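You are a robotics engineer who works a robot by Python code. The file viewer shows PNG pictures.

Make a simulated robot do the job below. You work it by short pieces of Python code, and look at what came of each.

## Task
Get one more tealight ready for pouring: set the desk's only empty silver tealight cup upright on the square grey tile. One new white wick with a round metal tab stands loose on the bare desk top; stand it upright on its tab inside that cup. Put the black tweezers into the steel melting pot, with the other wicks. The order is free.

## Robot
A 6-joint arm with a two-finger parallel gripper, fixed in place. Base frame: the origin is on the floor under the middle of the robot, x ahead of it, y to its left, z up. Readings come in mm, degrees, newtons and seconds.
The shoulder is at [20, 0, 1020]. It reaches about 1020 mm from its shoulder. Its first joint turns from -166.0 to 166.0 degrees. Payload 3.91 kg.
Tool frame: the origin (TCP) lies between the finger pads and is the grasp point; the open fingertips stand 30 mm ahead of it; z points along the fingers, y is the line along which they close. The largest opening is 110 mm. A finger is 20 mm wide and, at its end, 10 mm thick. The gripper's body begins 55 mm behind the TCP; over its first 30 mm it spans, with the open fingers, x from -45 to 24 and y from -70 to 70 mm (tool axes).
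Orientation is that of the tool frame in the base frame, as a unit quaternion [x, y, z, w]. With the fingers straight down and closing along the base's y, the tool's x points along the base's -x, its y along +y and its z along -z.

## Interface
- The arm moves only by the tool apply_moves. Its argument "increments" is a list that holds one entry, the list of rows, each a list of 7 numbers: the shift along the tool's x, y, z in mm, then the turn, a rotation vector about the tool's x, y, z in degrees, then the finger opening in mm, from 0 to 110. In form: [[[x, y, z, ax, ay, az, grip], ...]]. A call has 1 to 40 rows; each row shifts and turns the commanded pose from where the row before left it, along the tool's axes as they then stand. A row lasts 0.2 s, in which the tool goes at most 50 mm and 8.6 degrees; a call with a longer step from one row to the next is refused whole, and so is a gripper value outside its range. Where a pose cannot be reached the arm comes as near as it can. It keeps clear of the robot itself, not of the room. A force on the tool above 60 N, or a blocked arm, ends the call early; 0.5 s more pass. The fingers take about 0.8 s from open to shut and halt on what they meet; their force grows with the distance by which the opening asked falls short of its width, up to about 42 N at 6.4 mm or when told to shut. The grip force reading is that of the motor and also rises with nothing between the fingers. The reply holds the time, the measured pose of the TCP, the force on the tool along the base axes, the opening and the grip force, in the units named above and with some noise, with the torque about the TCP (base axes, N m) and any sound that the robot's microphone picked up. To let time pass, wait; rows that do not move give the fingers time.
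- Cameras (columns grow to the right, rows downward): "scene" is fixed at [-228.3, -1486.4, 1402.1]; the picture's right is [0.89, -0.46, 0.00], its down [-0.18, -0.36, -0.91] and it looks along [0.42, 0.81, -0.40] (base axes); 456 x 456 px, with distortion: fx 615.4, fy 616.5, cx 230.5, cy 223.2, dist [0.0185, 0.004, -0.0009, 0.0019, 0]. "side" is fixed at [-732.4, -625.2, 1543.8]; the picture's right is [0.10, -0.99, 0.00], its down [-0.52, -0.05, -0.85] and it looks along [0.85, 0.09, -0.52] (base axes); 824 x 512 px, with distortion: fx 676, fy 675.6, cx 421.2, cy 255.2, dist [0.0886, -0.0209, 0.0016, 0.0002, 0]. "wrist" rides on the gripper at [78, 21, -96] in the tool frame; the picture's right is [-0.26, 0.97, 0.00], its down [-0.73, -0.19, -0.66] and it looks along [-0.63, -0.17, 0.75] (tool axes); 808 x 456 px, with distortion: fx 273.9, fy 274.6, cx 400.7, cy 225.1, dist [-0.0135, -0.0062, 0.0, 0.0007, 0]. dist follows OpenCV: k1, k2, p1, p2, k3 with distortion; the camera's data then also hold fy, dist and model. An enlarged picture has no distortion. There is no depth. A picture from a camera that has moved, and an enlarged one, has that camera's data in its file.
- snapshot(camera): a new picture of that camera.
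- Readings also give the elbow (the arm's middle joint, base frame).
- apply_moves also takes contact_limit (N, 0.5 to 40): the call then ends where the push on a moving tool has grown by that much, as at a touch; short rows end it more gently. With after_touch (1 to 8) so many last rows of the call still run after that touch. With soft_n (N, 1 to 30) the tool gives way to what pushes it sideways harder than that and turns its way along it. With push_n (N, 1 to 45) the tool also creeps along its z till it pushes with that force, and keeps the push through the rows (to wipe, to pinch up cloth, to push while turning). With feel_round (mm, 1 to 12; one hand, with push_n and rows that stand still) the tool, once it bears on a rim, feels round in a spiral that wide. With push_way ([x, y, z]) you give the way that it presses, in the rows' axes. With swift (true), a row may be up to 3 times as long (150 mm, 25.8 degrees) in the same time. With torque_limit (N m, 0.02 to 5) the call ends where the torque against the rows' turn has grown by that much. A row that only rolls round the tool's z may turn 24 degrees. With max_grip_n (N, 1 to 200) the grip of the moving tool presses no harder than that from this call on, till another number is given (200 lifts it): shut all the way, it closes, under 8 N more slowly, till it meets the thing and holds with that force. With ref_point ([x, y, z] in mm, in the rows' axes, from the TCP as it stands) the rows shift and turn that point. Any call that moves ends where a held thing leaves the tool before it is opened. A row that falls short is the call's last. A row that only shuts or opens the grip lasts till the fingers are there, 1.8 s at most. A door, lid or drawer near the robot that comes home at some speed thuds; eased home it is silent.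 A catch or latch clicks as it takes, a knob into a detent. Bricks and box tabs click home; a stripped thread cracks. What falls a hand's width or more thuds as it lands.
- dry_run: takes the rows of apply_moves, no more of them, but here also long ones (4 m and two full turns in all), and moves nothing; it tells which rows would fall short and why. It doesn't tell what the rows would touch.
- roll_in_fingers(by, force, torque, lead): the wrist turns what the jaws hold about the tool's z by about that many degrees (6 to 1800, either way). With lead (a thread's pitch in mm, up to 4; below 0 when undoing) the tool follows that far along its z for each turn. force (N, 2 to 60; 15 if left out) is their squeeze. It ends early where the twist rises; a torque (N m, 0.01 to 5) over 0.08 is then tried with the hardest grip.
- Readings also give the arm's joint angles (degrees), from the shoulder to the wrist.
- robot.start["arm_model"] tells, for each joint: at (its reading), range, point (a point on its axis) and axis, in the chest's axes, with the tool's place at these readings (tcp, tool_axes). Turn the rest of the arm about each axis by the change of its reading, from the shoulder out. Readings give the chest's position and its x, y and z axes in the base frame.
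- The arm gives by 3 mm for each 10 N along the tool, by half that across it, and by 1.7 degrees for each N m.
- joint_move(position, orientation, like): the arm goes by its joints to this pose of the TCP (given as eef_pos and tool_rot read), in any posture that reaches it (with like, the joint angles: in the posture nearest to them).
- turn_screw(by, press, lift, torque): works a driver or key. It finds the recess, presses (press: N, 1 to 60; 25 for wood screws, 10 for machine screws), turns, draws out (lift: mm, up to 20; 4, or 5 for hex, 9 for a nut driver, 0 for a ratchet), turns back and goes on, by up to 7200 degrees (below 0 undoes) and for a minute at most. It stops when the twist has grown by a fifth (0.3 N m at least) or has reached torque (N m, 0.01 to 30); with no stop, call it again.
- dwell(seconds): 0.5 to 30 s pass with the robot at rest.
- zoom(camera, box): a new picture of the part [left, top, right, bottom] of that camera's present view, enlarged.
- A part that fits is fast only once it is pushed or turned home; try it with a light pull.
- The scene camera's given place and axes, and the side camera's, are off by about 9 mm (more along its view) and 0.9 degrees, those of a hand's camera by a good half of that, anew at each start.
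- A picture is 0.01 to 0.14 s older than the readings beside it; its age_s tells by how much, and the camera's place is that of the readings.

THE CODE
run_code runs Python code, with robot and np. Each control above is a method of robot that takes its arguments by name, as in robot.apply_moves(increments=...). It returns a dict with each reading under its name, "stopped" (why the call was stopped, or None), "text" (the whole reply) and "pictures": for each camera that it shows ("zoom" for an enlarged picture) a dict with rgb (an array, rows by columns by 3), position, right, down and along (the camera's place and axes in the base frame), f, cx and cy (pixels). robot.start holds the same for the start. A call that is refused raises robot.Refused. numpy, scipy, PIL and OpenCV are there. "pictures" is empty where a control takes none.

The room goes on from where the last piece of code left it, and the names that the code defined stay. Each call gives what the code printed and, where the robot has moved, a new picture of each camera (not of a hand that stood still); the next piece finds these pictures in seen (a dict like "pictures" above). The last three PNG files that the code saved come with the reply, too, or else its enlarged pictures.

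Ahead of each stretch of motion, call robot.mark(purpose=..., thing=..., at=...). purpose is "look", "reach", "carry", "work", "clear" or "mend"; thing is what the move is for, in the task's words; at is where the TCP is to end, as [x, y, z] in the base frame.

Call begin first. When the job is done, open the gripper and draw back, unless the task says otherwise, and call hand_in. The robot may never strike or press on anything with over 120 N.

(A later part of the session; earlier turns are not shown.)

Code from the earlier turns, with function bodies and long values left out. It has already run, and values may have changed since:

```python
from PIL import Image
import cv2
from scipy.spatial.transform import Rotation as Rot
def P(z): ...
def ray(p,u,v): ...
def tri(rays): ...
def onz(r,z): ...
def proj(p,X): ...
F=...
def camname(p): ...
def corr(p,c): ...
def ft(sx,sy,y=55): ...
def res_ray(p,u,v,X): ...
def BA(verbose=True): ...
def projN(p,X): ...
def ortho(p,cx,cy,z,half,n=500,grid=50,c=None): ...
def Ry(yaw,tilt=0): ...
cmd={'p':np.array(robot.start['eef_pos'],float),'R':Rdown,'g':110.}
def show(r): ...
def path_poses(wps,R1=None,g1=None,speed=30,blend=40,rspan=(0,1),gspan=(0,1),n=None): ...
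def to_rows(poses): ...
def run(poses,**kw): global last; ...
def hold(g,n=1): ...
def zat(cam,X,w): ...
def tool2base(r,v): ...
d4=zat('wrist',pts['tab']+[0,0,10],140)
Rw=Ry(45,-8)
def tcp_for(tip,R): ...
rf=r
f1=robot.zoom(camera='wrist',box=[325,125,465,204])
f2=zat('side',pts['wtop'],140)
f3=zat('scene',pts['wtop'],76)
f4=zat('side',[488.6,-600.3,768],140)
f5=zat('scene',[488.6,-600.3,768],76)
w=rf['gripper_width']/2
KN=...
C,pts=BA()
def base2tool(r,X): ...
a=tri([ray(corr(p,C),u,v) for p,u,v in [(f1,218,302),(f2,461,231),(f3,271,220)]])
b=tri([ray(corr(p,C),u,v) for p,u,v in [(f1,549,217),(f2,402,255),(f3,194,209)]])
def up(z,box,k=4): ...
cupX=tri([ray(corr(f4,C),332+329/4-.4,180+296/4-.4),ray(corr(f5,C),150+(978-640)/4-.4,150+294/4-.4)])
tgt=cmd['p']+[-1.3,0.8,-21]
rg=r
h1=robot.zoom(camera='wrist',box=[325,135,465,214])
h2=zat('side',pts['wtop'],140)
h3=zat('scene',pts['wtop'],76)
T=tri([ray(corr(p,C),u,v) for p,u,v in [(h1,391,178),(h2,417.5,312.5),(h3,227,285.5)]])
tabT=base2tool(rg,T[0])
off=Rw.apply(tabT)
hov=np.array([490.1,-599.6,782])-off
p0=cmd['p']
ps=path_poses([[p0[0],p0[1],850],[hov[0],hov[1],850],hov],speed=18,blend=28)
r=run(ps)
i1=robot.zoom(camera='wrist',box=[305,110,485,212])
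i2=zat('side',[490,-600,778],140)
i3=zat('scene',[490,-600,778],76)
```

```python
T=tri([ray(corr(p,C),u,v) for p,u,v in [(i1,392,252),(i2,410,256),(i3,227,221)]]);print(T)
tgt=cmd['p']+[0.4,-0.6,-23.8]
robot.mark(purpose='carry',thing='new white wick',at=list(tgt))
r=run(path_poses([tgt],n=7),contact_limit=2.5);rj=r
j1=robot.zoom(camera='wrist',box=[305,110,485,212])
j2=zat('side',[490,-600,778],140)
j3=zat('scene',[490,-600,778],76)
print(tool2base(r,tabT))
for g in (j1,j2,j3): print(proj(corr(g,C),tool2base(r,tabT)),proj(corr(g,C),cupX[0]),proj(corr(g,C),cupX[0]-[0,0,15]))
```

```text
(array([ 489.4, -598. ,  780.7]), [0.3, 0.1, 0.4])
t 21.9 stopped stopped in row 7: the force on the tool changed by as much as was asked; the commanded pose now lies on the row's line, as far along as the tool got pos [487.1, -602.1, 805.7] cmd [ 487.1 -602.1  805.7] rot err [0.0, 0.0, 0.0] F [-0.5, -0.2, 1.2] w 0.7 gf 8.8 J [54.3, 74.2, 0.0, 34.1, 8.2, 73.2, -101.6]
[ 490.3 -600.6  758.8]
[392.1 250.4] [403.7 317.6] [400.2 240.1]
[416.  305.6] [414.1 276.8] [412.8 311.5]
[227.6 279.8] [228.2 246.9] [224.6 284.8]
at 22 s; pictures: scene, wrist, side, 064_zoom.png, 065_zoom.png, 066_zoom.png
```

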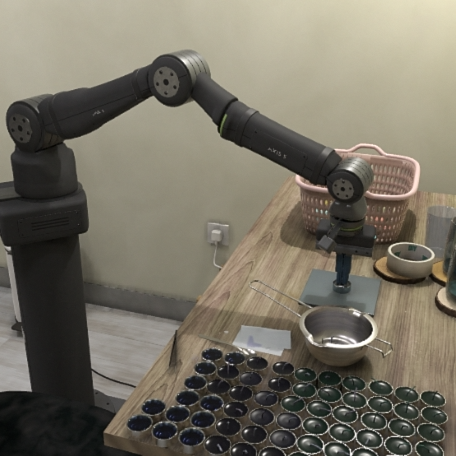

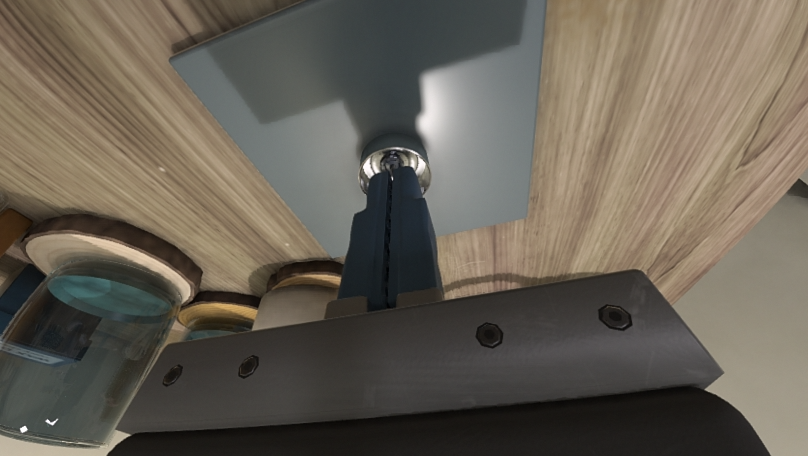

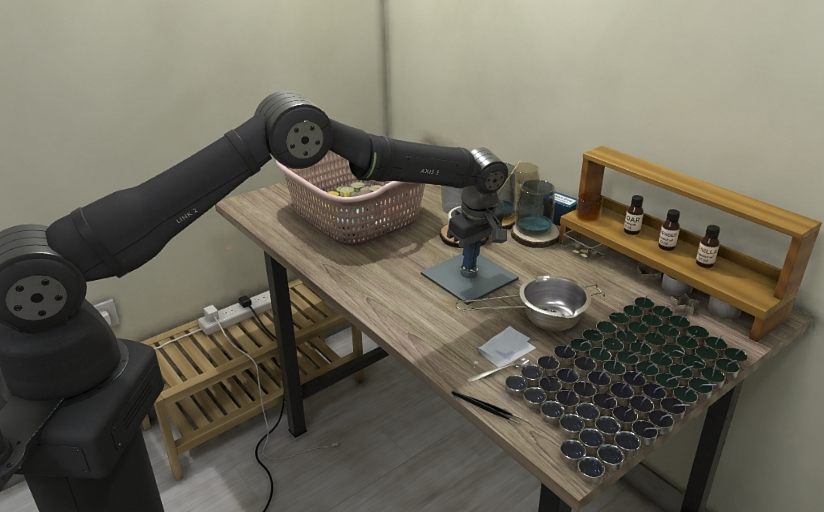

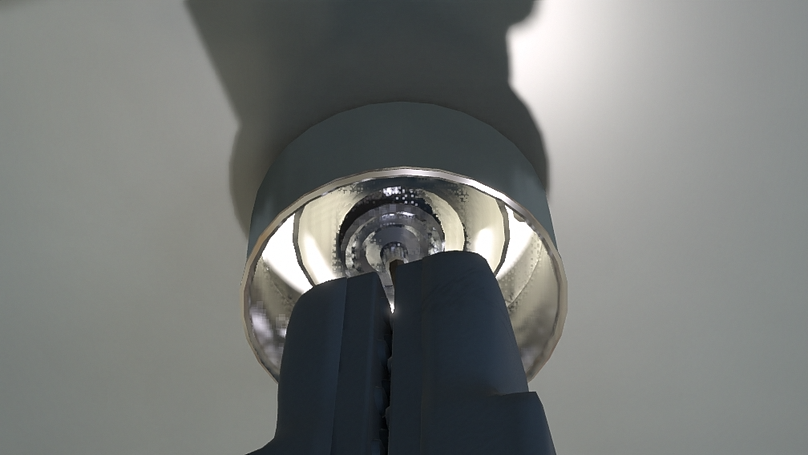

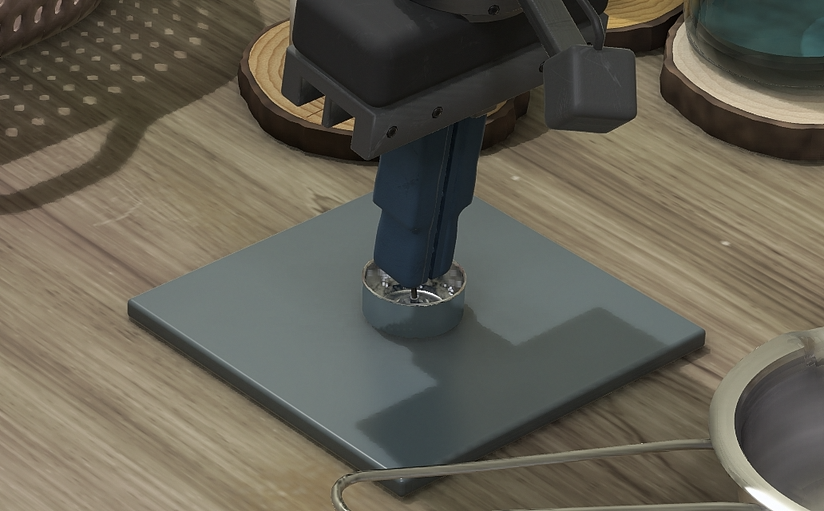

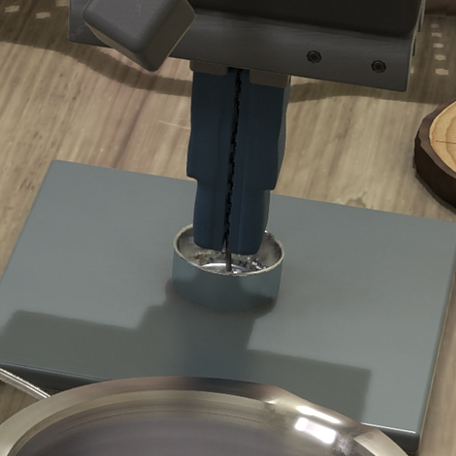

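```python
cmd['p']=np.array([487.3,-601.6,805.7]);cmd['R']=Rw
robot.mark(purpose='clear',thing='new white wick',at=[487.3,-601.6,850])
r=run(hold(18,1))
k1=robot.zoom(camera='wrist',box=[305,110,485,212])
k2=zat('side',[95,-640,755],140)
k3=zat('scene',[95,-640,755],76)
k4=zat('side',[355,-768,790],140)
k5=zat('scene',[355,-768,790],100)
Image.fromarray(P(k1)['rgb']).save('a.png')
Image.fromarray(np.hstack([ortho(p,110,-650,755,90,640,20) for p in (k2,k3)])).save('b.png')
Image.fromarray(np.hstack([ortho(p,355,-768,806,100,640,20) for p in (k4,k5)])).save('c.png')
```

```text
t 22.6 stopped None pos [487.1, -602.1, 805.6] cmd [ 487.3 -601.6  805.7] rot err [0.07, -0.04, -0.2] F [0.2, 0.0, 0.7] w 17.5 gf 0.0 J [54.3, 74.2, 0.0, 34.1, 8.2, 73.2, -101.6]
mean force: [0.09, 0.18, -0.02]
at 23 s; pictures: scene, wrist, side, a.png, b.png, c.png
```

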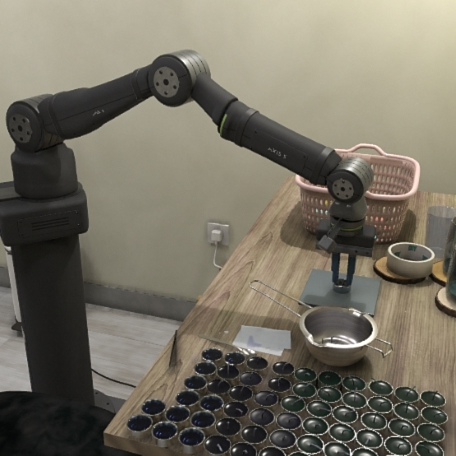

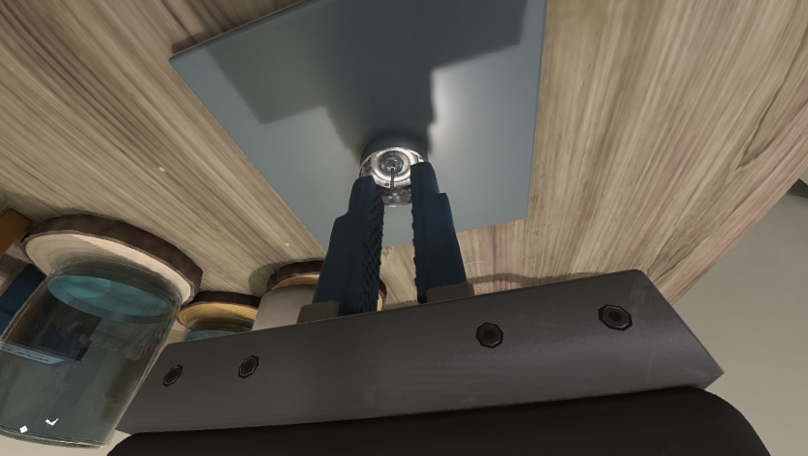

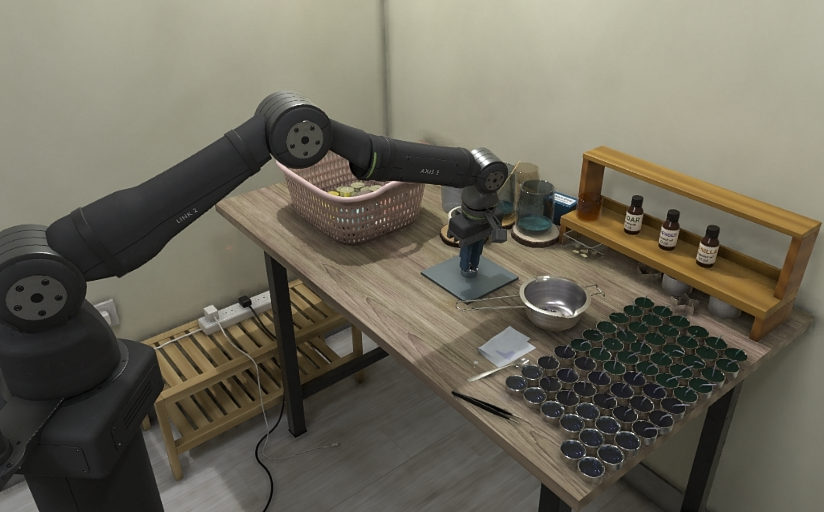

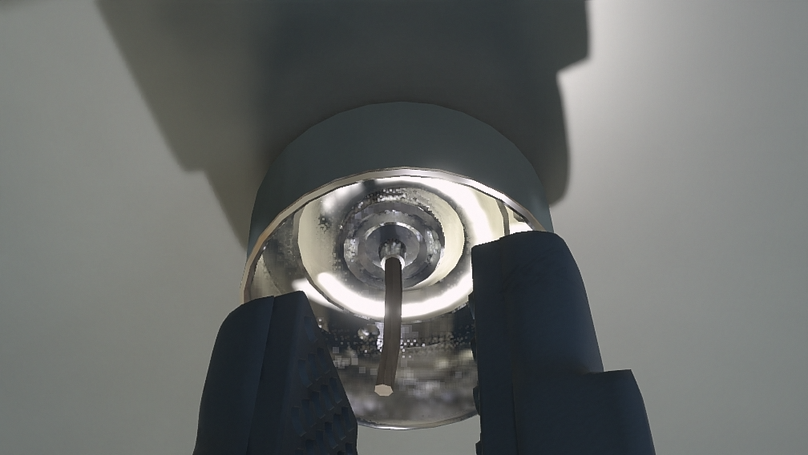

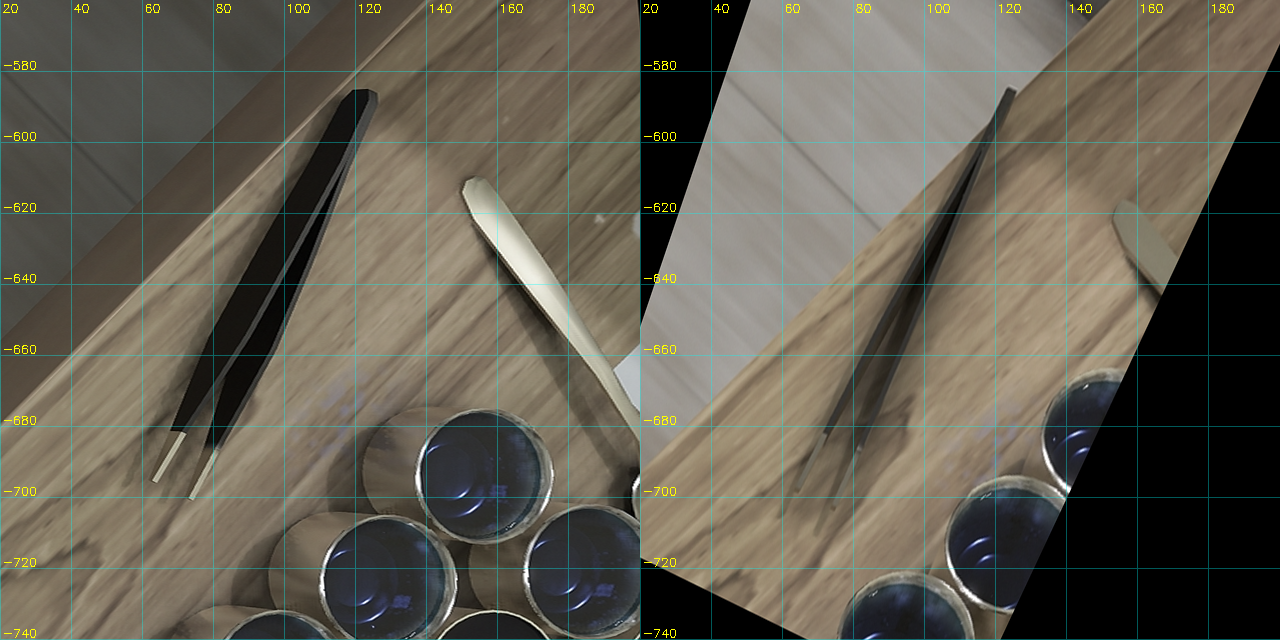

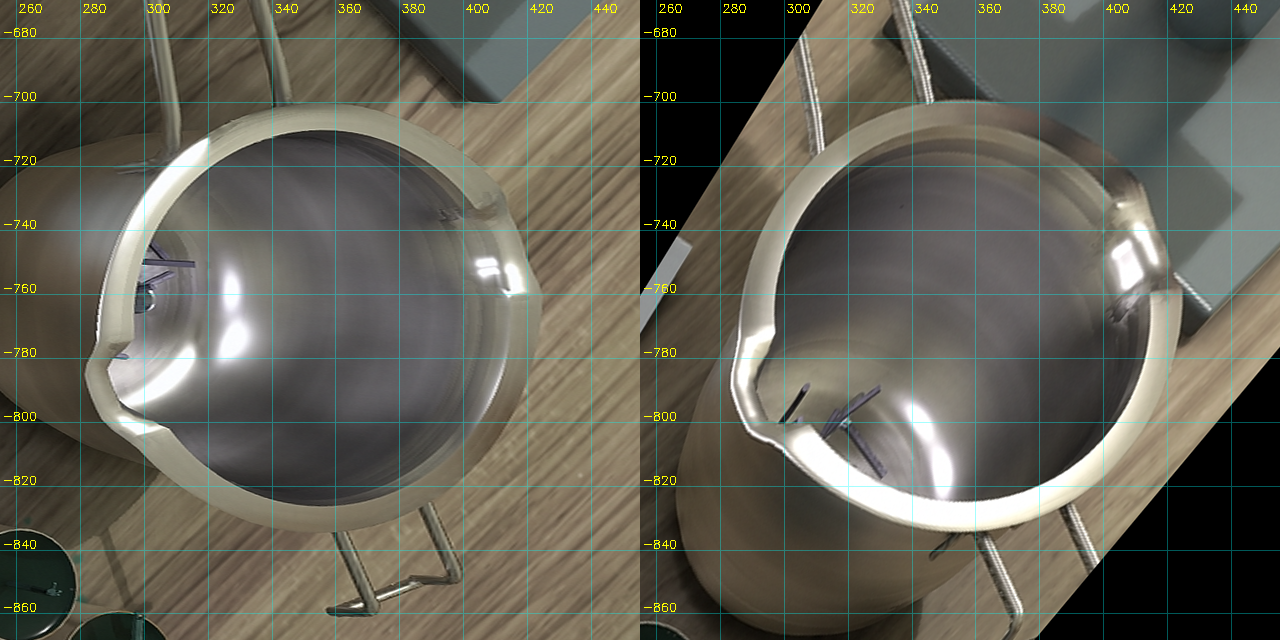

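```python
robot.mark(purpose='reach',thing='black tweezers',at=[102,-630,782])
p0=cmd['p']
ps=path_poses([[p0[0],p0[1],880],[290,-614,912]],Ry(48),30,speed=28,blend=40,rspan=(.2,1),gspan=(.2,.6))
print(robot.dry_run(increments=[to_rows(ps)])['text'])
r=run(ps);rl=r
l1=zat('wrist',[355,-767,765],220)
l2=zat('side',[490,-600,770],140)
Image.fromarray(P(l1)['rgb']).save('a.png')
Image.fromarray(P(l2)['rgb']).save('b.png')
Image.fromarray(np.hstack([ortho(p,355,-768,776,70,560,20) for p in (k4,k5,l1)])).save('c.png')
```

```text
every row is in reach
t 25.0 stopped None pos [290.1, -613.2, 913.2] cmd [ 290. -614.  912.] rot err [0.15, -0.06, -0.1] F [1.0, 0.4, 0.1] w 29.5 gf 0.0 J [66.3, 52.3, 0.0, 60.6, 0.2, 67.3, -114.3]
at 25 s; pictures: scene, wrist, side, a.png, b.png, c.png
```

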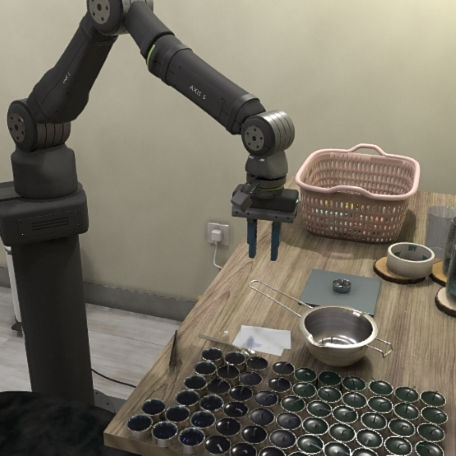

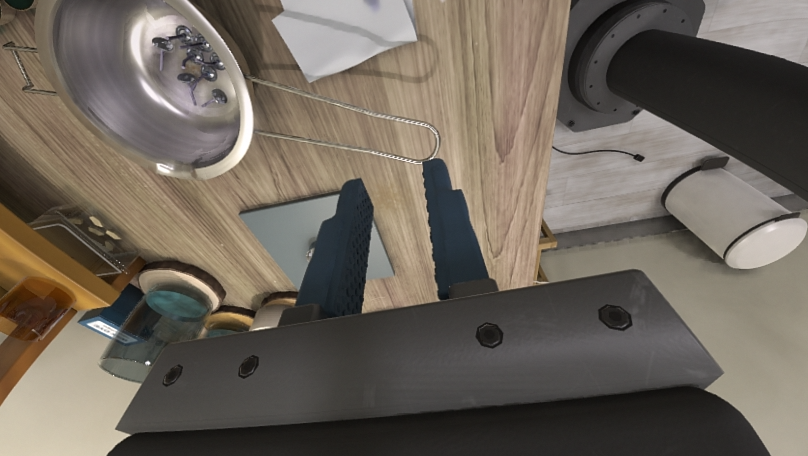

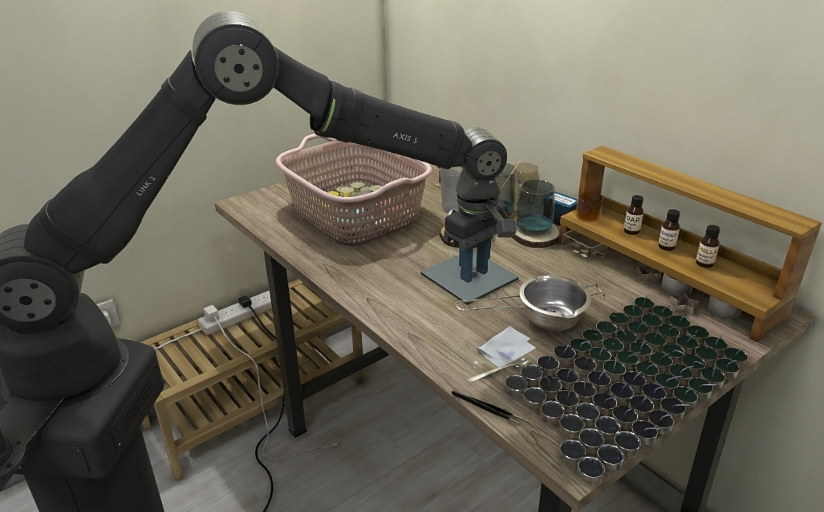

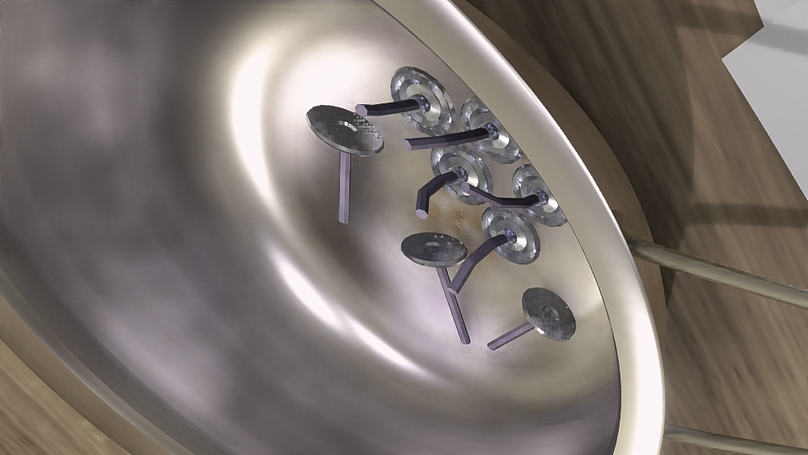

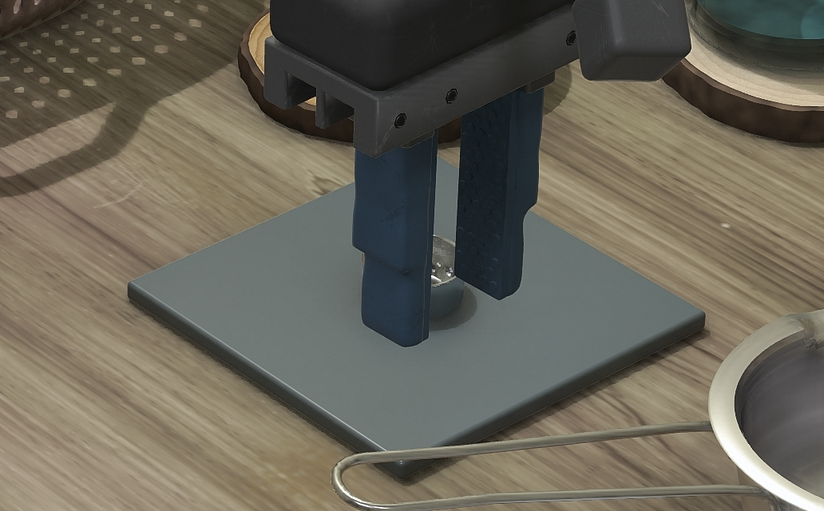

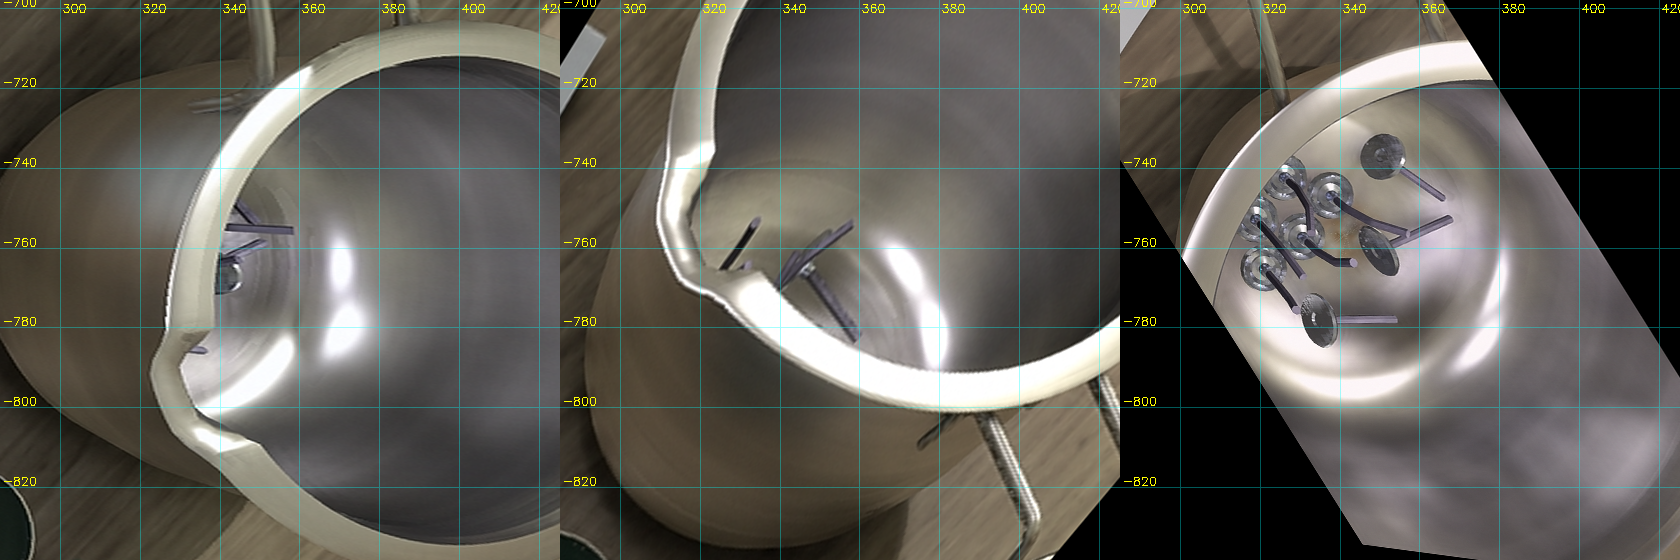

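```python
Rt=Ry(64.7)
robot.mark(purpose='reach',thing='black tweezers',at=[95.3,-645.5,781])
ps=path_poses([[95.3,-645.5,870],[95.3,-645.5,806]],Rt,30,speed=26,blend=60,rspan=(0,.8))
print(robot.dry_run(increments=[to_rows(ps)])['text'])
r=run(ps);rm=r
m1=robot.zoom(camera='wrist',box=[190,30,610,267])
m2=zat('side',[95,-645,765],140)
m3=zat('scene',[95,-645,765],76)
for g in (m1,m2,m3):
    print([(sy,sx,proj(corr(g,C),tool2base(r,[sx*9.8,sy*(r['gripper_width']/2+.7),30]))) for sy in(-1,1) for sx in (-1,1)],[proj(corr(g,C),pts[k]) for k in ('twend','twt1','twt2')])
```

```text
every row is in reach
t 27.4 stopped None pos [95.0, -644.5, 806.5] cmd [  95.3 -645.5  806. ] rot err [0.35, 0.09, -0.02] F [0.8, -0.8, 0.6] w 29.5 gf 0.0 J [83.4, 58.1, 0.0, 67.0, -0.1, 55.0, -147.9]
[(-1, -1, array([356.8, 343.8])), (-1, 1, array([332.3, 286.6])), (1, -1, array([462.4, 319.5])), (1, 1, array([446.7, 257.7]))] [array([442.2, 412.5]), array([347.8,  32.8]), array([301.6,  50.2])]
[(-1, -1, array([405. , 183.1])), (-1, 1, array([468.3, 208.2])), (1, -1, array([354.4, 249.3])), (1, 1, array([418.7, 275.5]))] [array([207.8, 199.2]), array([596.4, 381.1]), array([612.7, 355.3])]
[(-1, -1, array([282.3, 176.4])), (-1, 1, array([279.2, 215.5])), (1, -1, array([176.9, 176.8])), (1, 1, array([172.1, 216. ]))] [array([247.3, 132.2]), array([199.7, 387.9]), array([241.6, 388.3])]
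at 27 s; pictures: scene, wrist, side, 083_zoom.png, 084_zoom.png, 085_zoom.png
```

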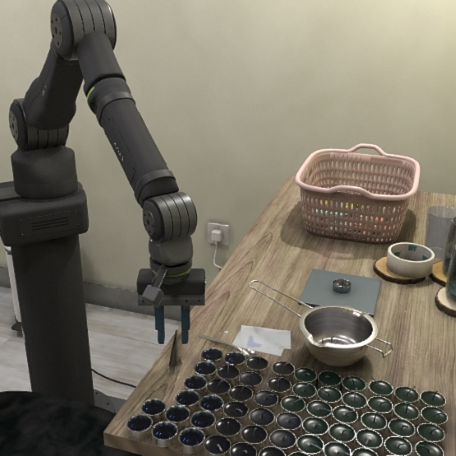

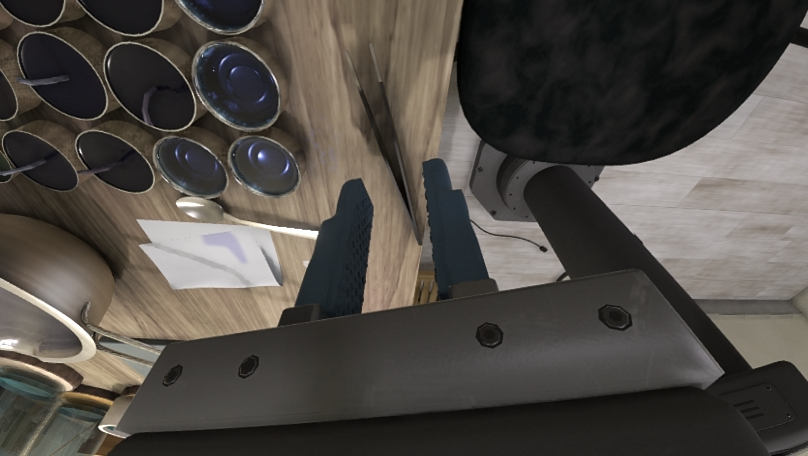

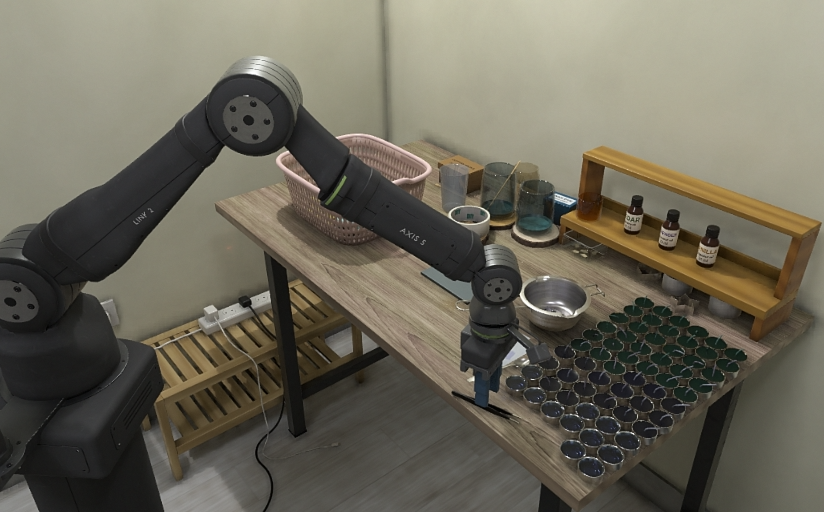

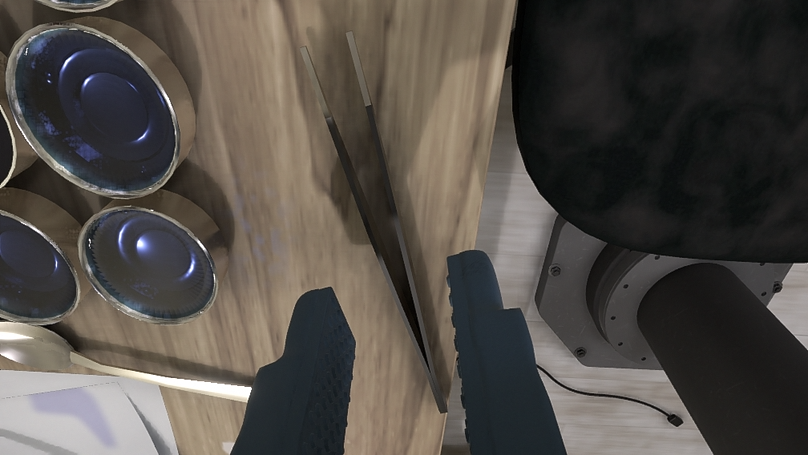

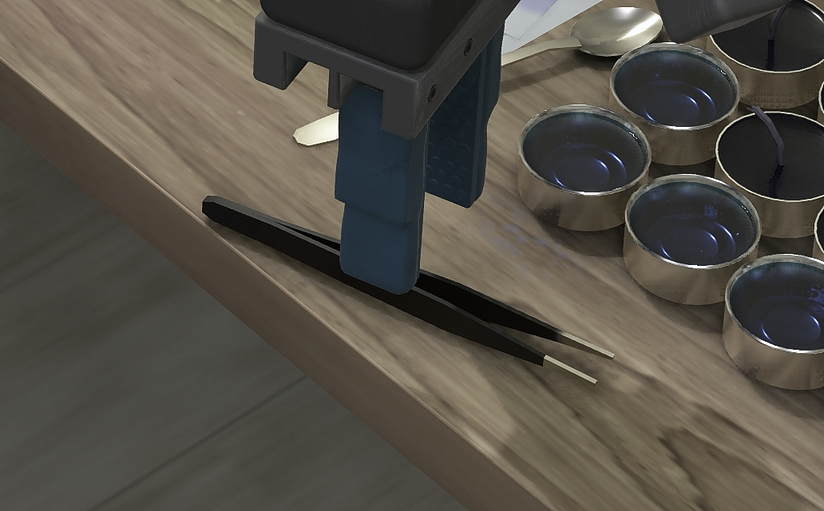

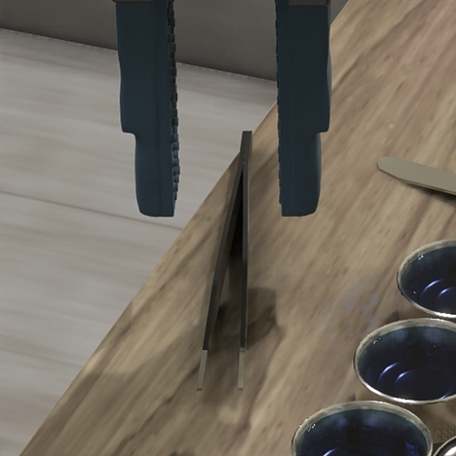

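```python
robot.mark(purpose='reach',thing='black tweezers',at=[96,-645.5,780.7])
ps=path_poses([[96.0,-645.6,780.7]],g1=24,n=4,gspan=(0,.1))
ps+=[(ps[-1][0],ps[-1][1],0)]
r=run(ps,max_grip_n=7.5);rn=r
n1=robot.zoom(camera='wrist',box=[170,30,630,290])
n2=zat('side',[95,-645,765],140)
n3=zat('scene',[95,-645,765],76)
```

```text
t 30.3 stopped None pos [95.0, -646.5, 781.9] cmd [  96.  -645.6  780.7] rot err [0.35, 0.09, -0.02] F [-0.1, 0.5, 0.5] w 3.4 gf 5.2 J [83.3, 60.6, 0.0, 66.7, -0.1, 53.0, -147.9]
at 30 s; pictures: scene, wrist, side, 088_zoom.png, 089_zoom.png, 090_zoom.png
```

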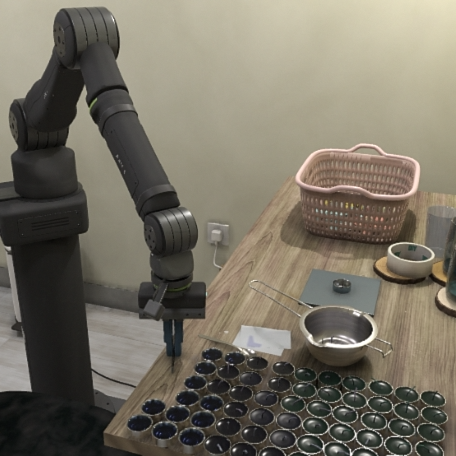

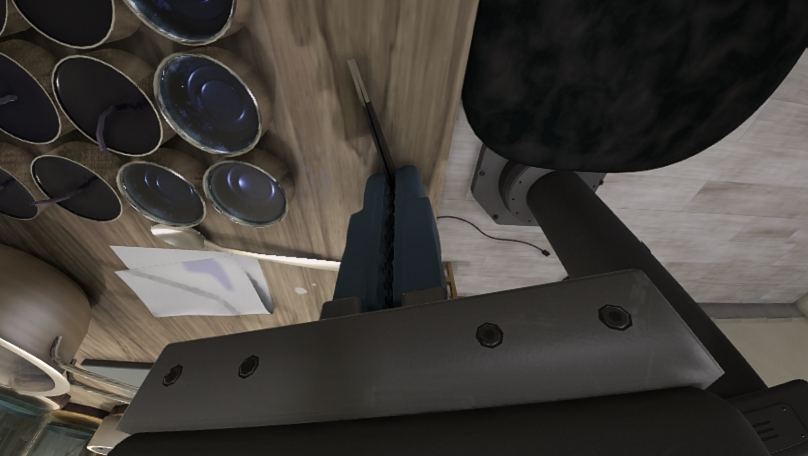

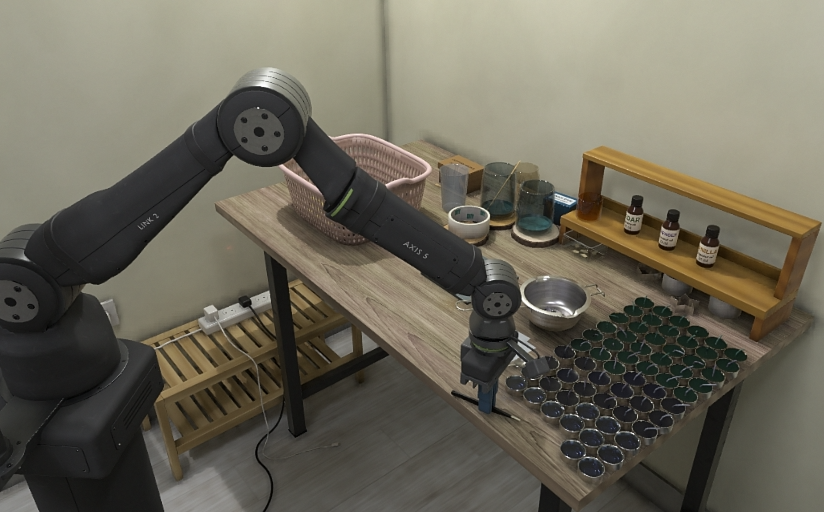

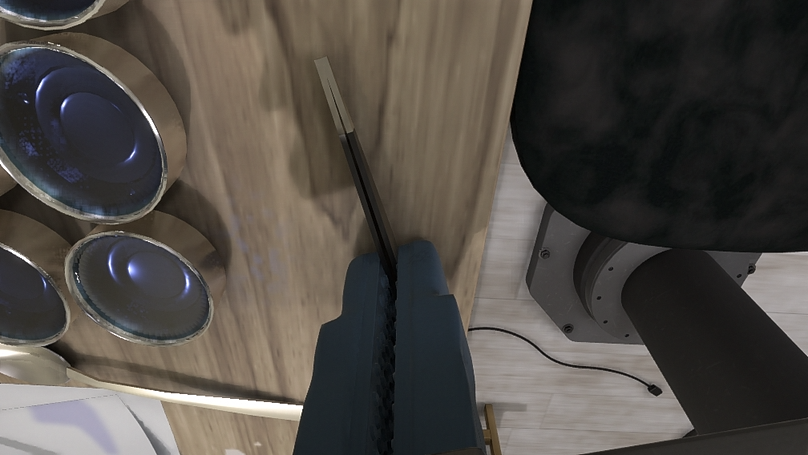

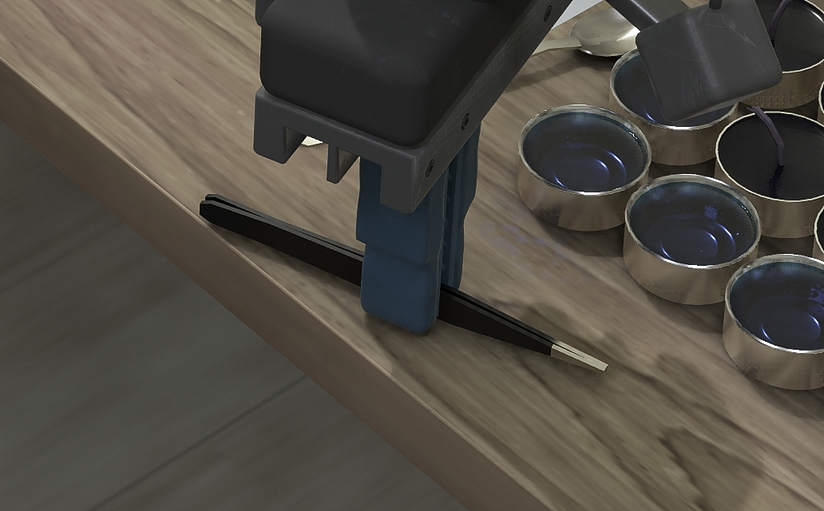

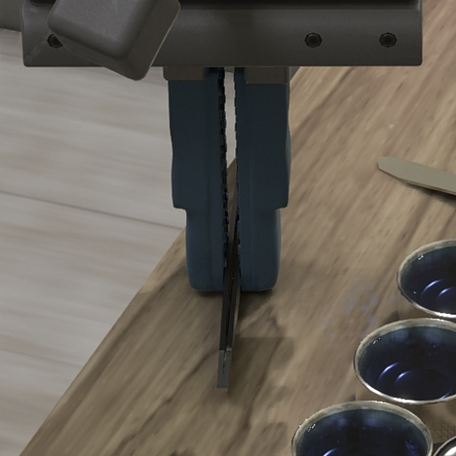

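```python
tipX=tri([ray(corr(p,C),u,v) for p,u,v in [(n1,321,59),(n2,605,368),(n3,222.5,386)]])
endX=tri([ray(corr(m1,C),443,412),ray(corr(m2,C),206,199),ray(corr(m3,C),247,132)])
print(tipX,base2tool(rn,tipX[0]),endX,base2tool(rn,endX[0]))
# back end lower corner from side picture on tool plane y=0
def on_tool_plane(p,u,v,r,y=0):
    o,d=ray(corr(p,C),u,v);R=Rot.from_quat(r['tool_rot']).inv();o=R.apply(o-r['eef_pos']);d=R.apply(d);return o+d*(y-o[1])/d[1]
for uv in [(200,203),(200,214),(210,222),(300,259),(440,319),(480,333),(550,355),(603,373)]: print(uv,on_tool_plane(n2,*uv,rn,2))
pc=np.array([355.5,-767.5])
prof=[(59.5,804),(59,792),(57.5,780),(54.5,769),(50,760),(43,753),(33,749)]
ims=[]
for p,k in ((k4,1),(k5,511/456)):
    im=cv2.resize(P(p)['rgb'],None,fx=k,fy=k,interpolation=cv2.INTER_CUBIC).copy()
    for rr,z in prof:
        a=np.linspace(0,2*np.pi,90);X=np.stack([pc[0]+rr*np.cos(a),pc[1]+rr*np.sin(a),np.full_like(a,z)],-1)
        for u,v in projN(corr(p,C),X)*k: cv2.circle(im,(int(round(u)),int(round(v))),1,(255,0,0),-1)
    ims.append(im)
Image.fromarray(np.hstack(ims)).save('a.png')
Image.fromarray(ortho(l1,355.5,-767.5,751,60,720,10)).save('b.png')
```

```text
(array([  70.4, -698.4,  753.7]), [0.4, 0.3, 0.6]) [57.6 -0.1 27.9] (array([ 124.2, -586.2,  755.2]), [0.3, 0.2, 0.1]) [-66.9  -0.7  27. ]
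(200, 203) [-67.4   2.   26.5]
(200, 214) [-67.3   2.   30.6]
(210, 222) [-64.    2.   32.1]
(300, 259) [-35.   2.  32.]
(440, 319) [ 9.   2.  32.9]
(480, 333) [21.2  2.  32. ]
(550, 355) [42.2  2.  29.5]
(603, 373) [57.9  2.  28.2]
at 30 s; pictures: a.png, b.png
```

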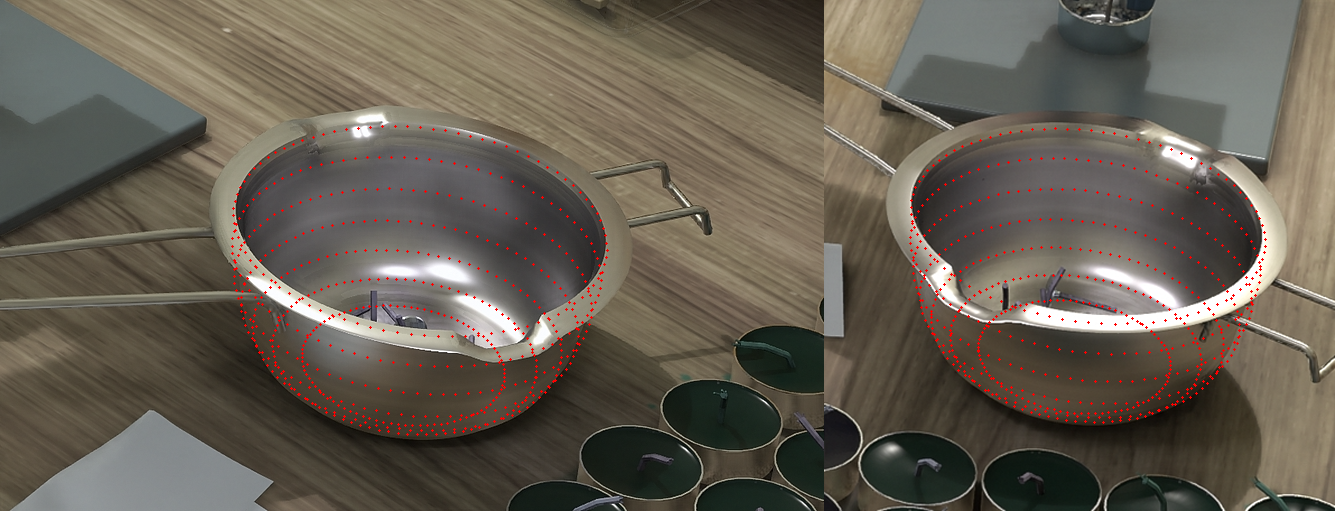

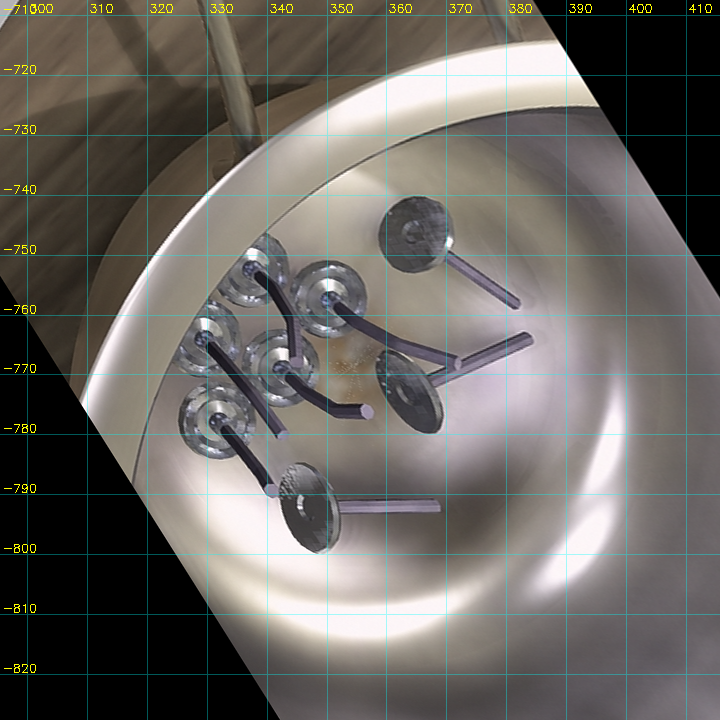

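```python
Rp=Ry(69,27.3)
lowT=np.array([-66,0,31.5])
fin=np.array([377.9,-734.3,753.5])-Rp.apply(lowT)
print(fin,fin+Rp.apply([57.6,0,28]),fin+Rp.apply([0,0,30]),fin+Rp.apply([45.5,0,29.2]))
p0=cmd['p']
wp=[[p0[0],p0[1],875],[fin[0],fin[1],fin[2]+105]]
ps=path_poses(wp+[fin],Rp,0,speed=24,blend=45,rspan=(.12,.72))
print(robot.dry_run(increments=[to_rows(ps)])['text'])
ps=path_poses(wp+[fin+[0,0,28]],Rp,0,speed=24,blend=45,rspan=(.12,.78))
for q,S,g in ps: print(q+S.apply(lowT),q+S.apply([57.6,0,28]))
d=robot.dry_run(increments=[to_rows(ps)])['text'];print(d)
if 'every row' in d:
    robot.mark(purpose='carry',thing='black tweezers',at=list(fin))
    r=run(ps,max_grip_n=12);ro=r
    o1=robot.zoom(camera='wrist',box=[200,30,600,256])
    o2=zat('side',[355,-768,800],140)
    o3=zat('scene',[355,-768,800],100)
    for g in (o1,o2,o3): print([proj(corr(g,C),tool2base(r,v)) for v in ([57.6,0,28],lowT)])
```

```text
[ 362.1 -775.6  811.8] [ 339.1 -835.3  813.3] [ 357.1 -788.4  785.1] [ 342.8 -825.8  806.7]
every row is in reach
[ 124.2 -585.9  752.7] [  71.4 -697.7  756.2]
[ 124.2 -585.9  762.7] [  71.4 -697.7  766.2]
[ 124.2 -585.9  778.4] [  71.4 -697.7  781.9]
[ 124.2 -585.9  799.1] [  71.4 -697.7  802.6]
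[ 127.6 -588.9  820.9] [  75.5 -700.8  828.9]
[ 143.6 -598.6  838.1] [  92.5 -710.3  851.9]
[ 169.2 -613.3  842.4] [ 119.3 -724.7  862.6]
[ 197.1 -629.5  843.8] [ 148.6 -740.1  870.5]
[ 225.9 -646.4  845.3] [ 179.1 -755.8  878.7]
[ 255.  -663.7  846.9] [ 209.9 -771.6  887.1]
[ 283.7 -680.9  848.8] [ 240.5 -787.   895.5]
[ 311.4 -697.8  850.7] [ 270.2 -801.7  903.5]
[ 337.4 -713.8  852.6] [ 298.2 -815.4  911.1]
[ 362.1 -726.6  849.7] [ 323.3 -827.6  909.5]
[ 375.8 -733.3  831.1] [ 337.  -834.3  890.9]
[ 377.9 -734.3  810.7] [ 339.1 -835.3  870.5]
[ 377.9 -734.3  795. ] [ 339.1 -835.3  854.8]
[ 377.9 -734.3  785. ] [ 339.1 -835.3  844.8]
[ 377.9 -734.3  781.5] [ 339.1 -835.3  841.3]
every row is in reach
t 34.5 stopped None pos [361.8, -776.4, 839.8] cmd [ 362.1 -775.6  839.8] rot err [0.27, 0.01, 0.19] F [-0.8, 0.5, -0.5] w 3.3 gf 14.5 J [61.4, 77.0, 0.0, 26.2, -23.5, 60.6, -121.8]
[array([312.7,  69.5]), array([455. , 477.7])]
[array([655.5, 194.9]), array([308.1, 262.8])]
[array([315.6, 240. ]), array([221.6, 212.8])]
at 34 s; pictures: scene, wrist, side, 095_zoom.png, 096_zoom.png, 097_zoom.png
```

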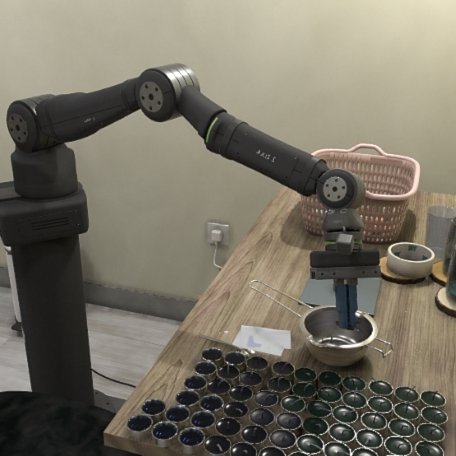

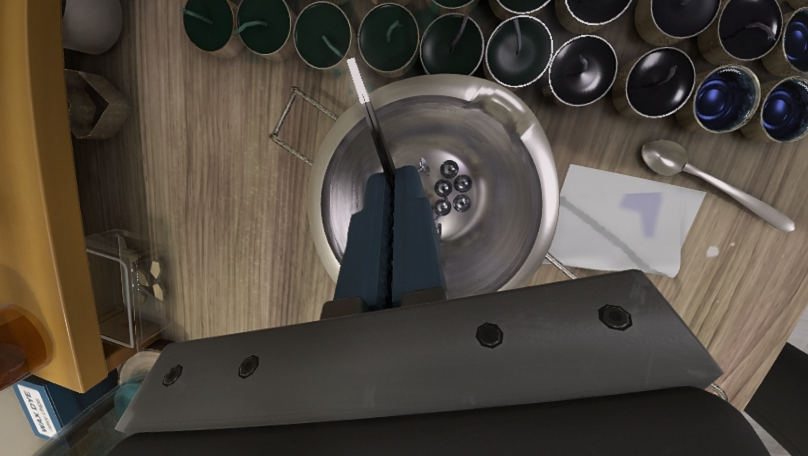

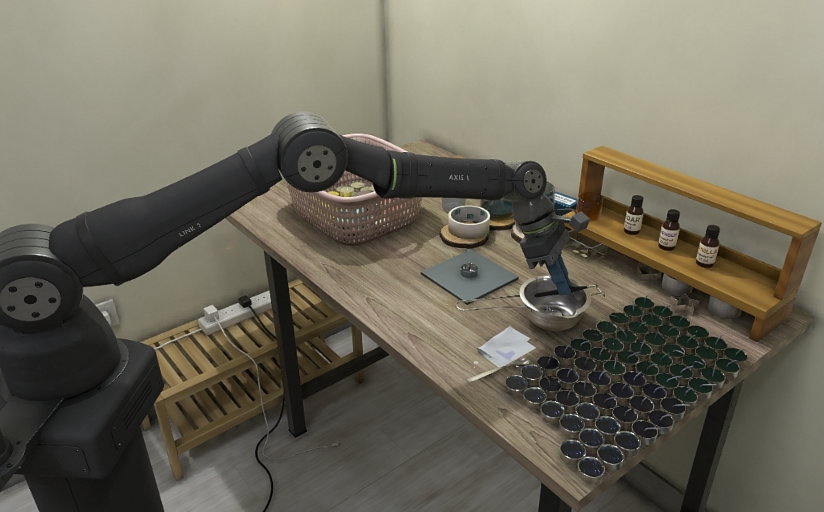

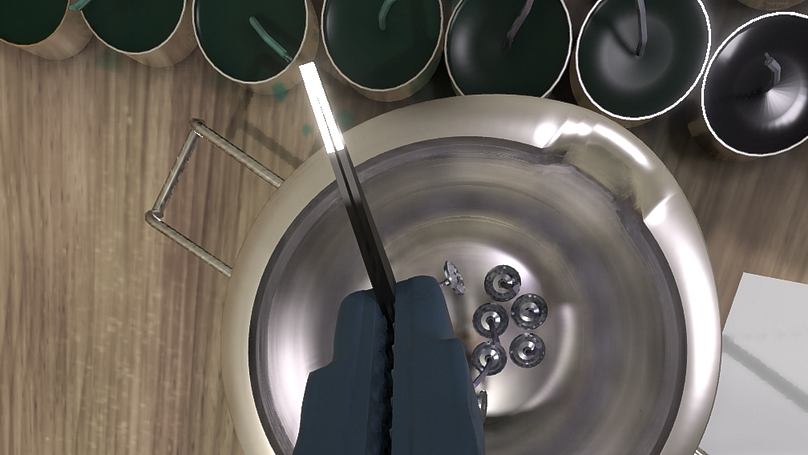

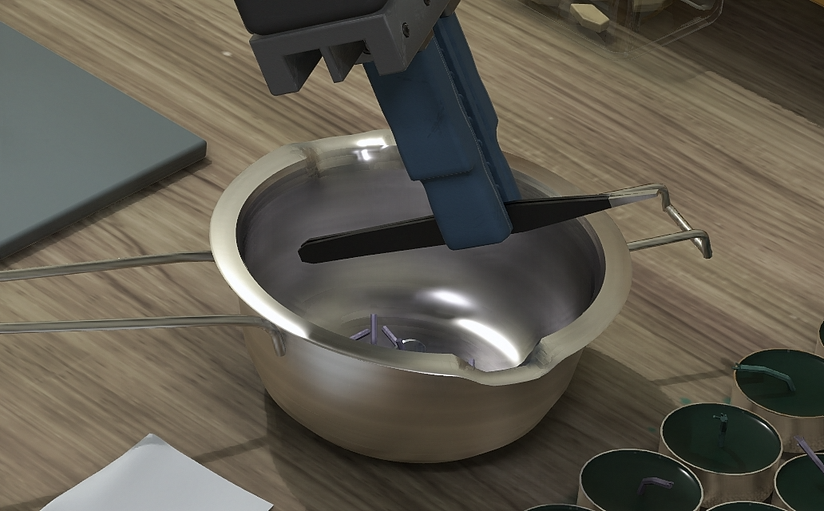

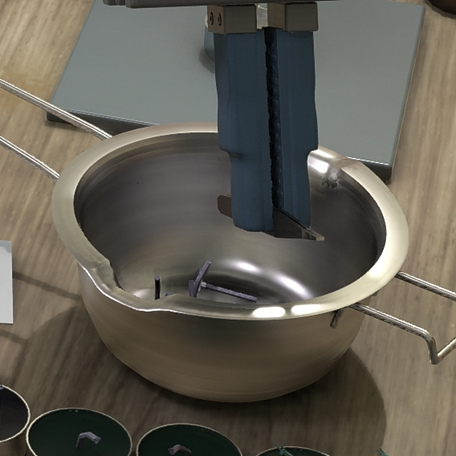

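```python
robot.mark(purpose='carry',thing='black tweezers',at=list(fin))
r=run(path_poses([fin+[0,0.6,-1.0]],n=8),contact_limit=2.0);rp=r
p1=robot.zoom(camera='wrist',box=[200,30,600,256])
p2=zat('side',[355,-768,800],140)
p3=zat('scene',[355,-768,800],100)
print([tool2base(r,v) for v in ([57.6,0,28],[45.5,0,29.2],lowT)])
for g in (p1,p2,p3): print([proj(corr(g,C),tool2base(r,v)) for v in ([57.6,0,28],lowT)])
```

```text
t 36.5 stopped stopped in row 8: the force on the tool changed by as much as was asked; the commanded pose now lies on the row's line, as far along as the tool got pos [363.0, -775.3, 816.7] cmd [ 363.  -775.3  816.7] rot err [0.0, 0.0, 0.0] F [1.1, -0.2, 1.6] w 3.3 gf 14.3 J [61.4, 78.8, 0.0, 26.2, -24.0, 59.0, -120.9]
[array([ 340.3, -835.2,  818.1]), array([ 343.9, -825.6,  811.5]), array([ 378.7, -733.9,  758.5])]
[array([313.5,  75.1]), array([455.3, 480.4])]
[array([642.3, 252.7]), array([299.3, 317.6])]
[array([310.4, 291.7]), array([218., 260.])]
at 37 s; pictures: scene, wrist, side, 100_zoom.png, 101_zoom.png, 102_zoom.png
```

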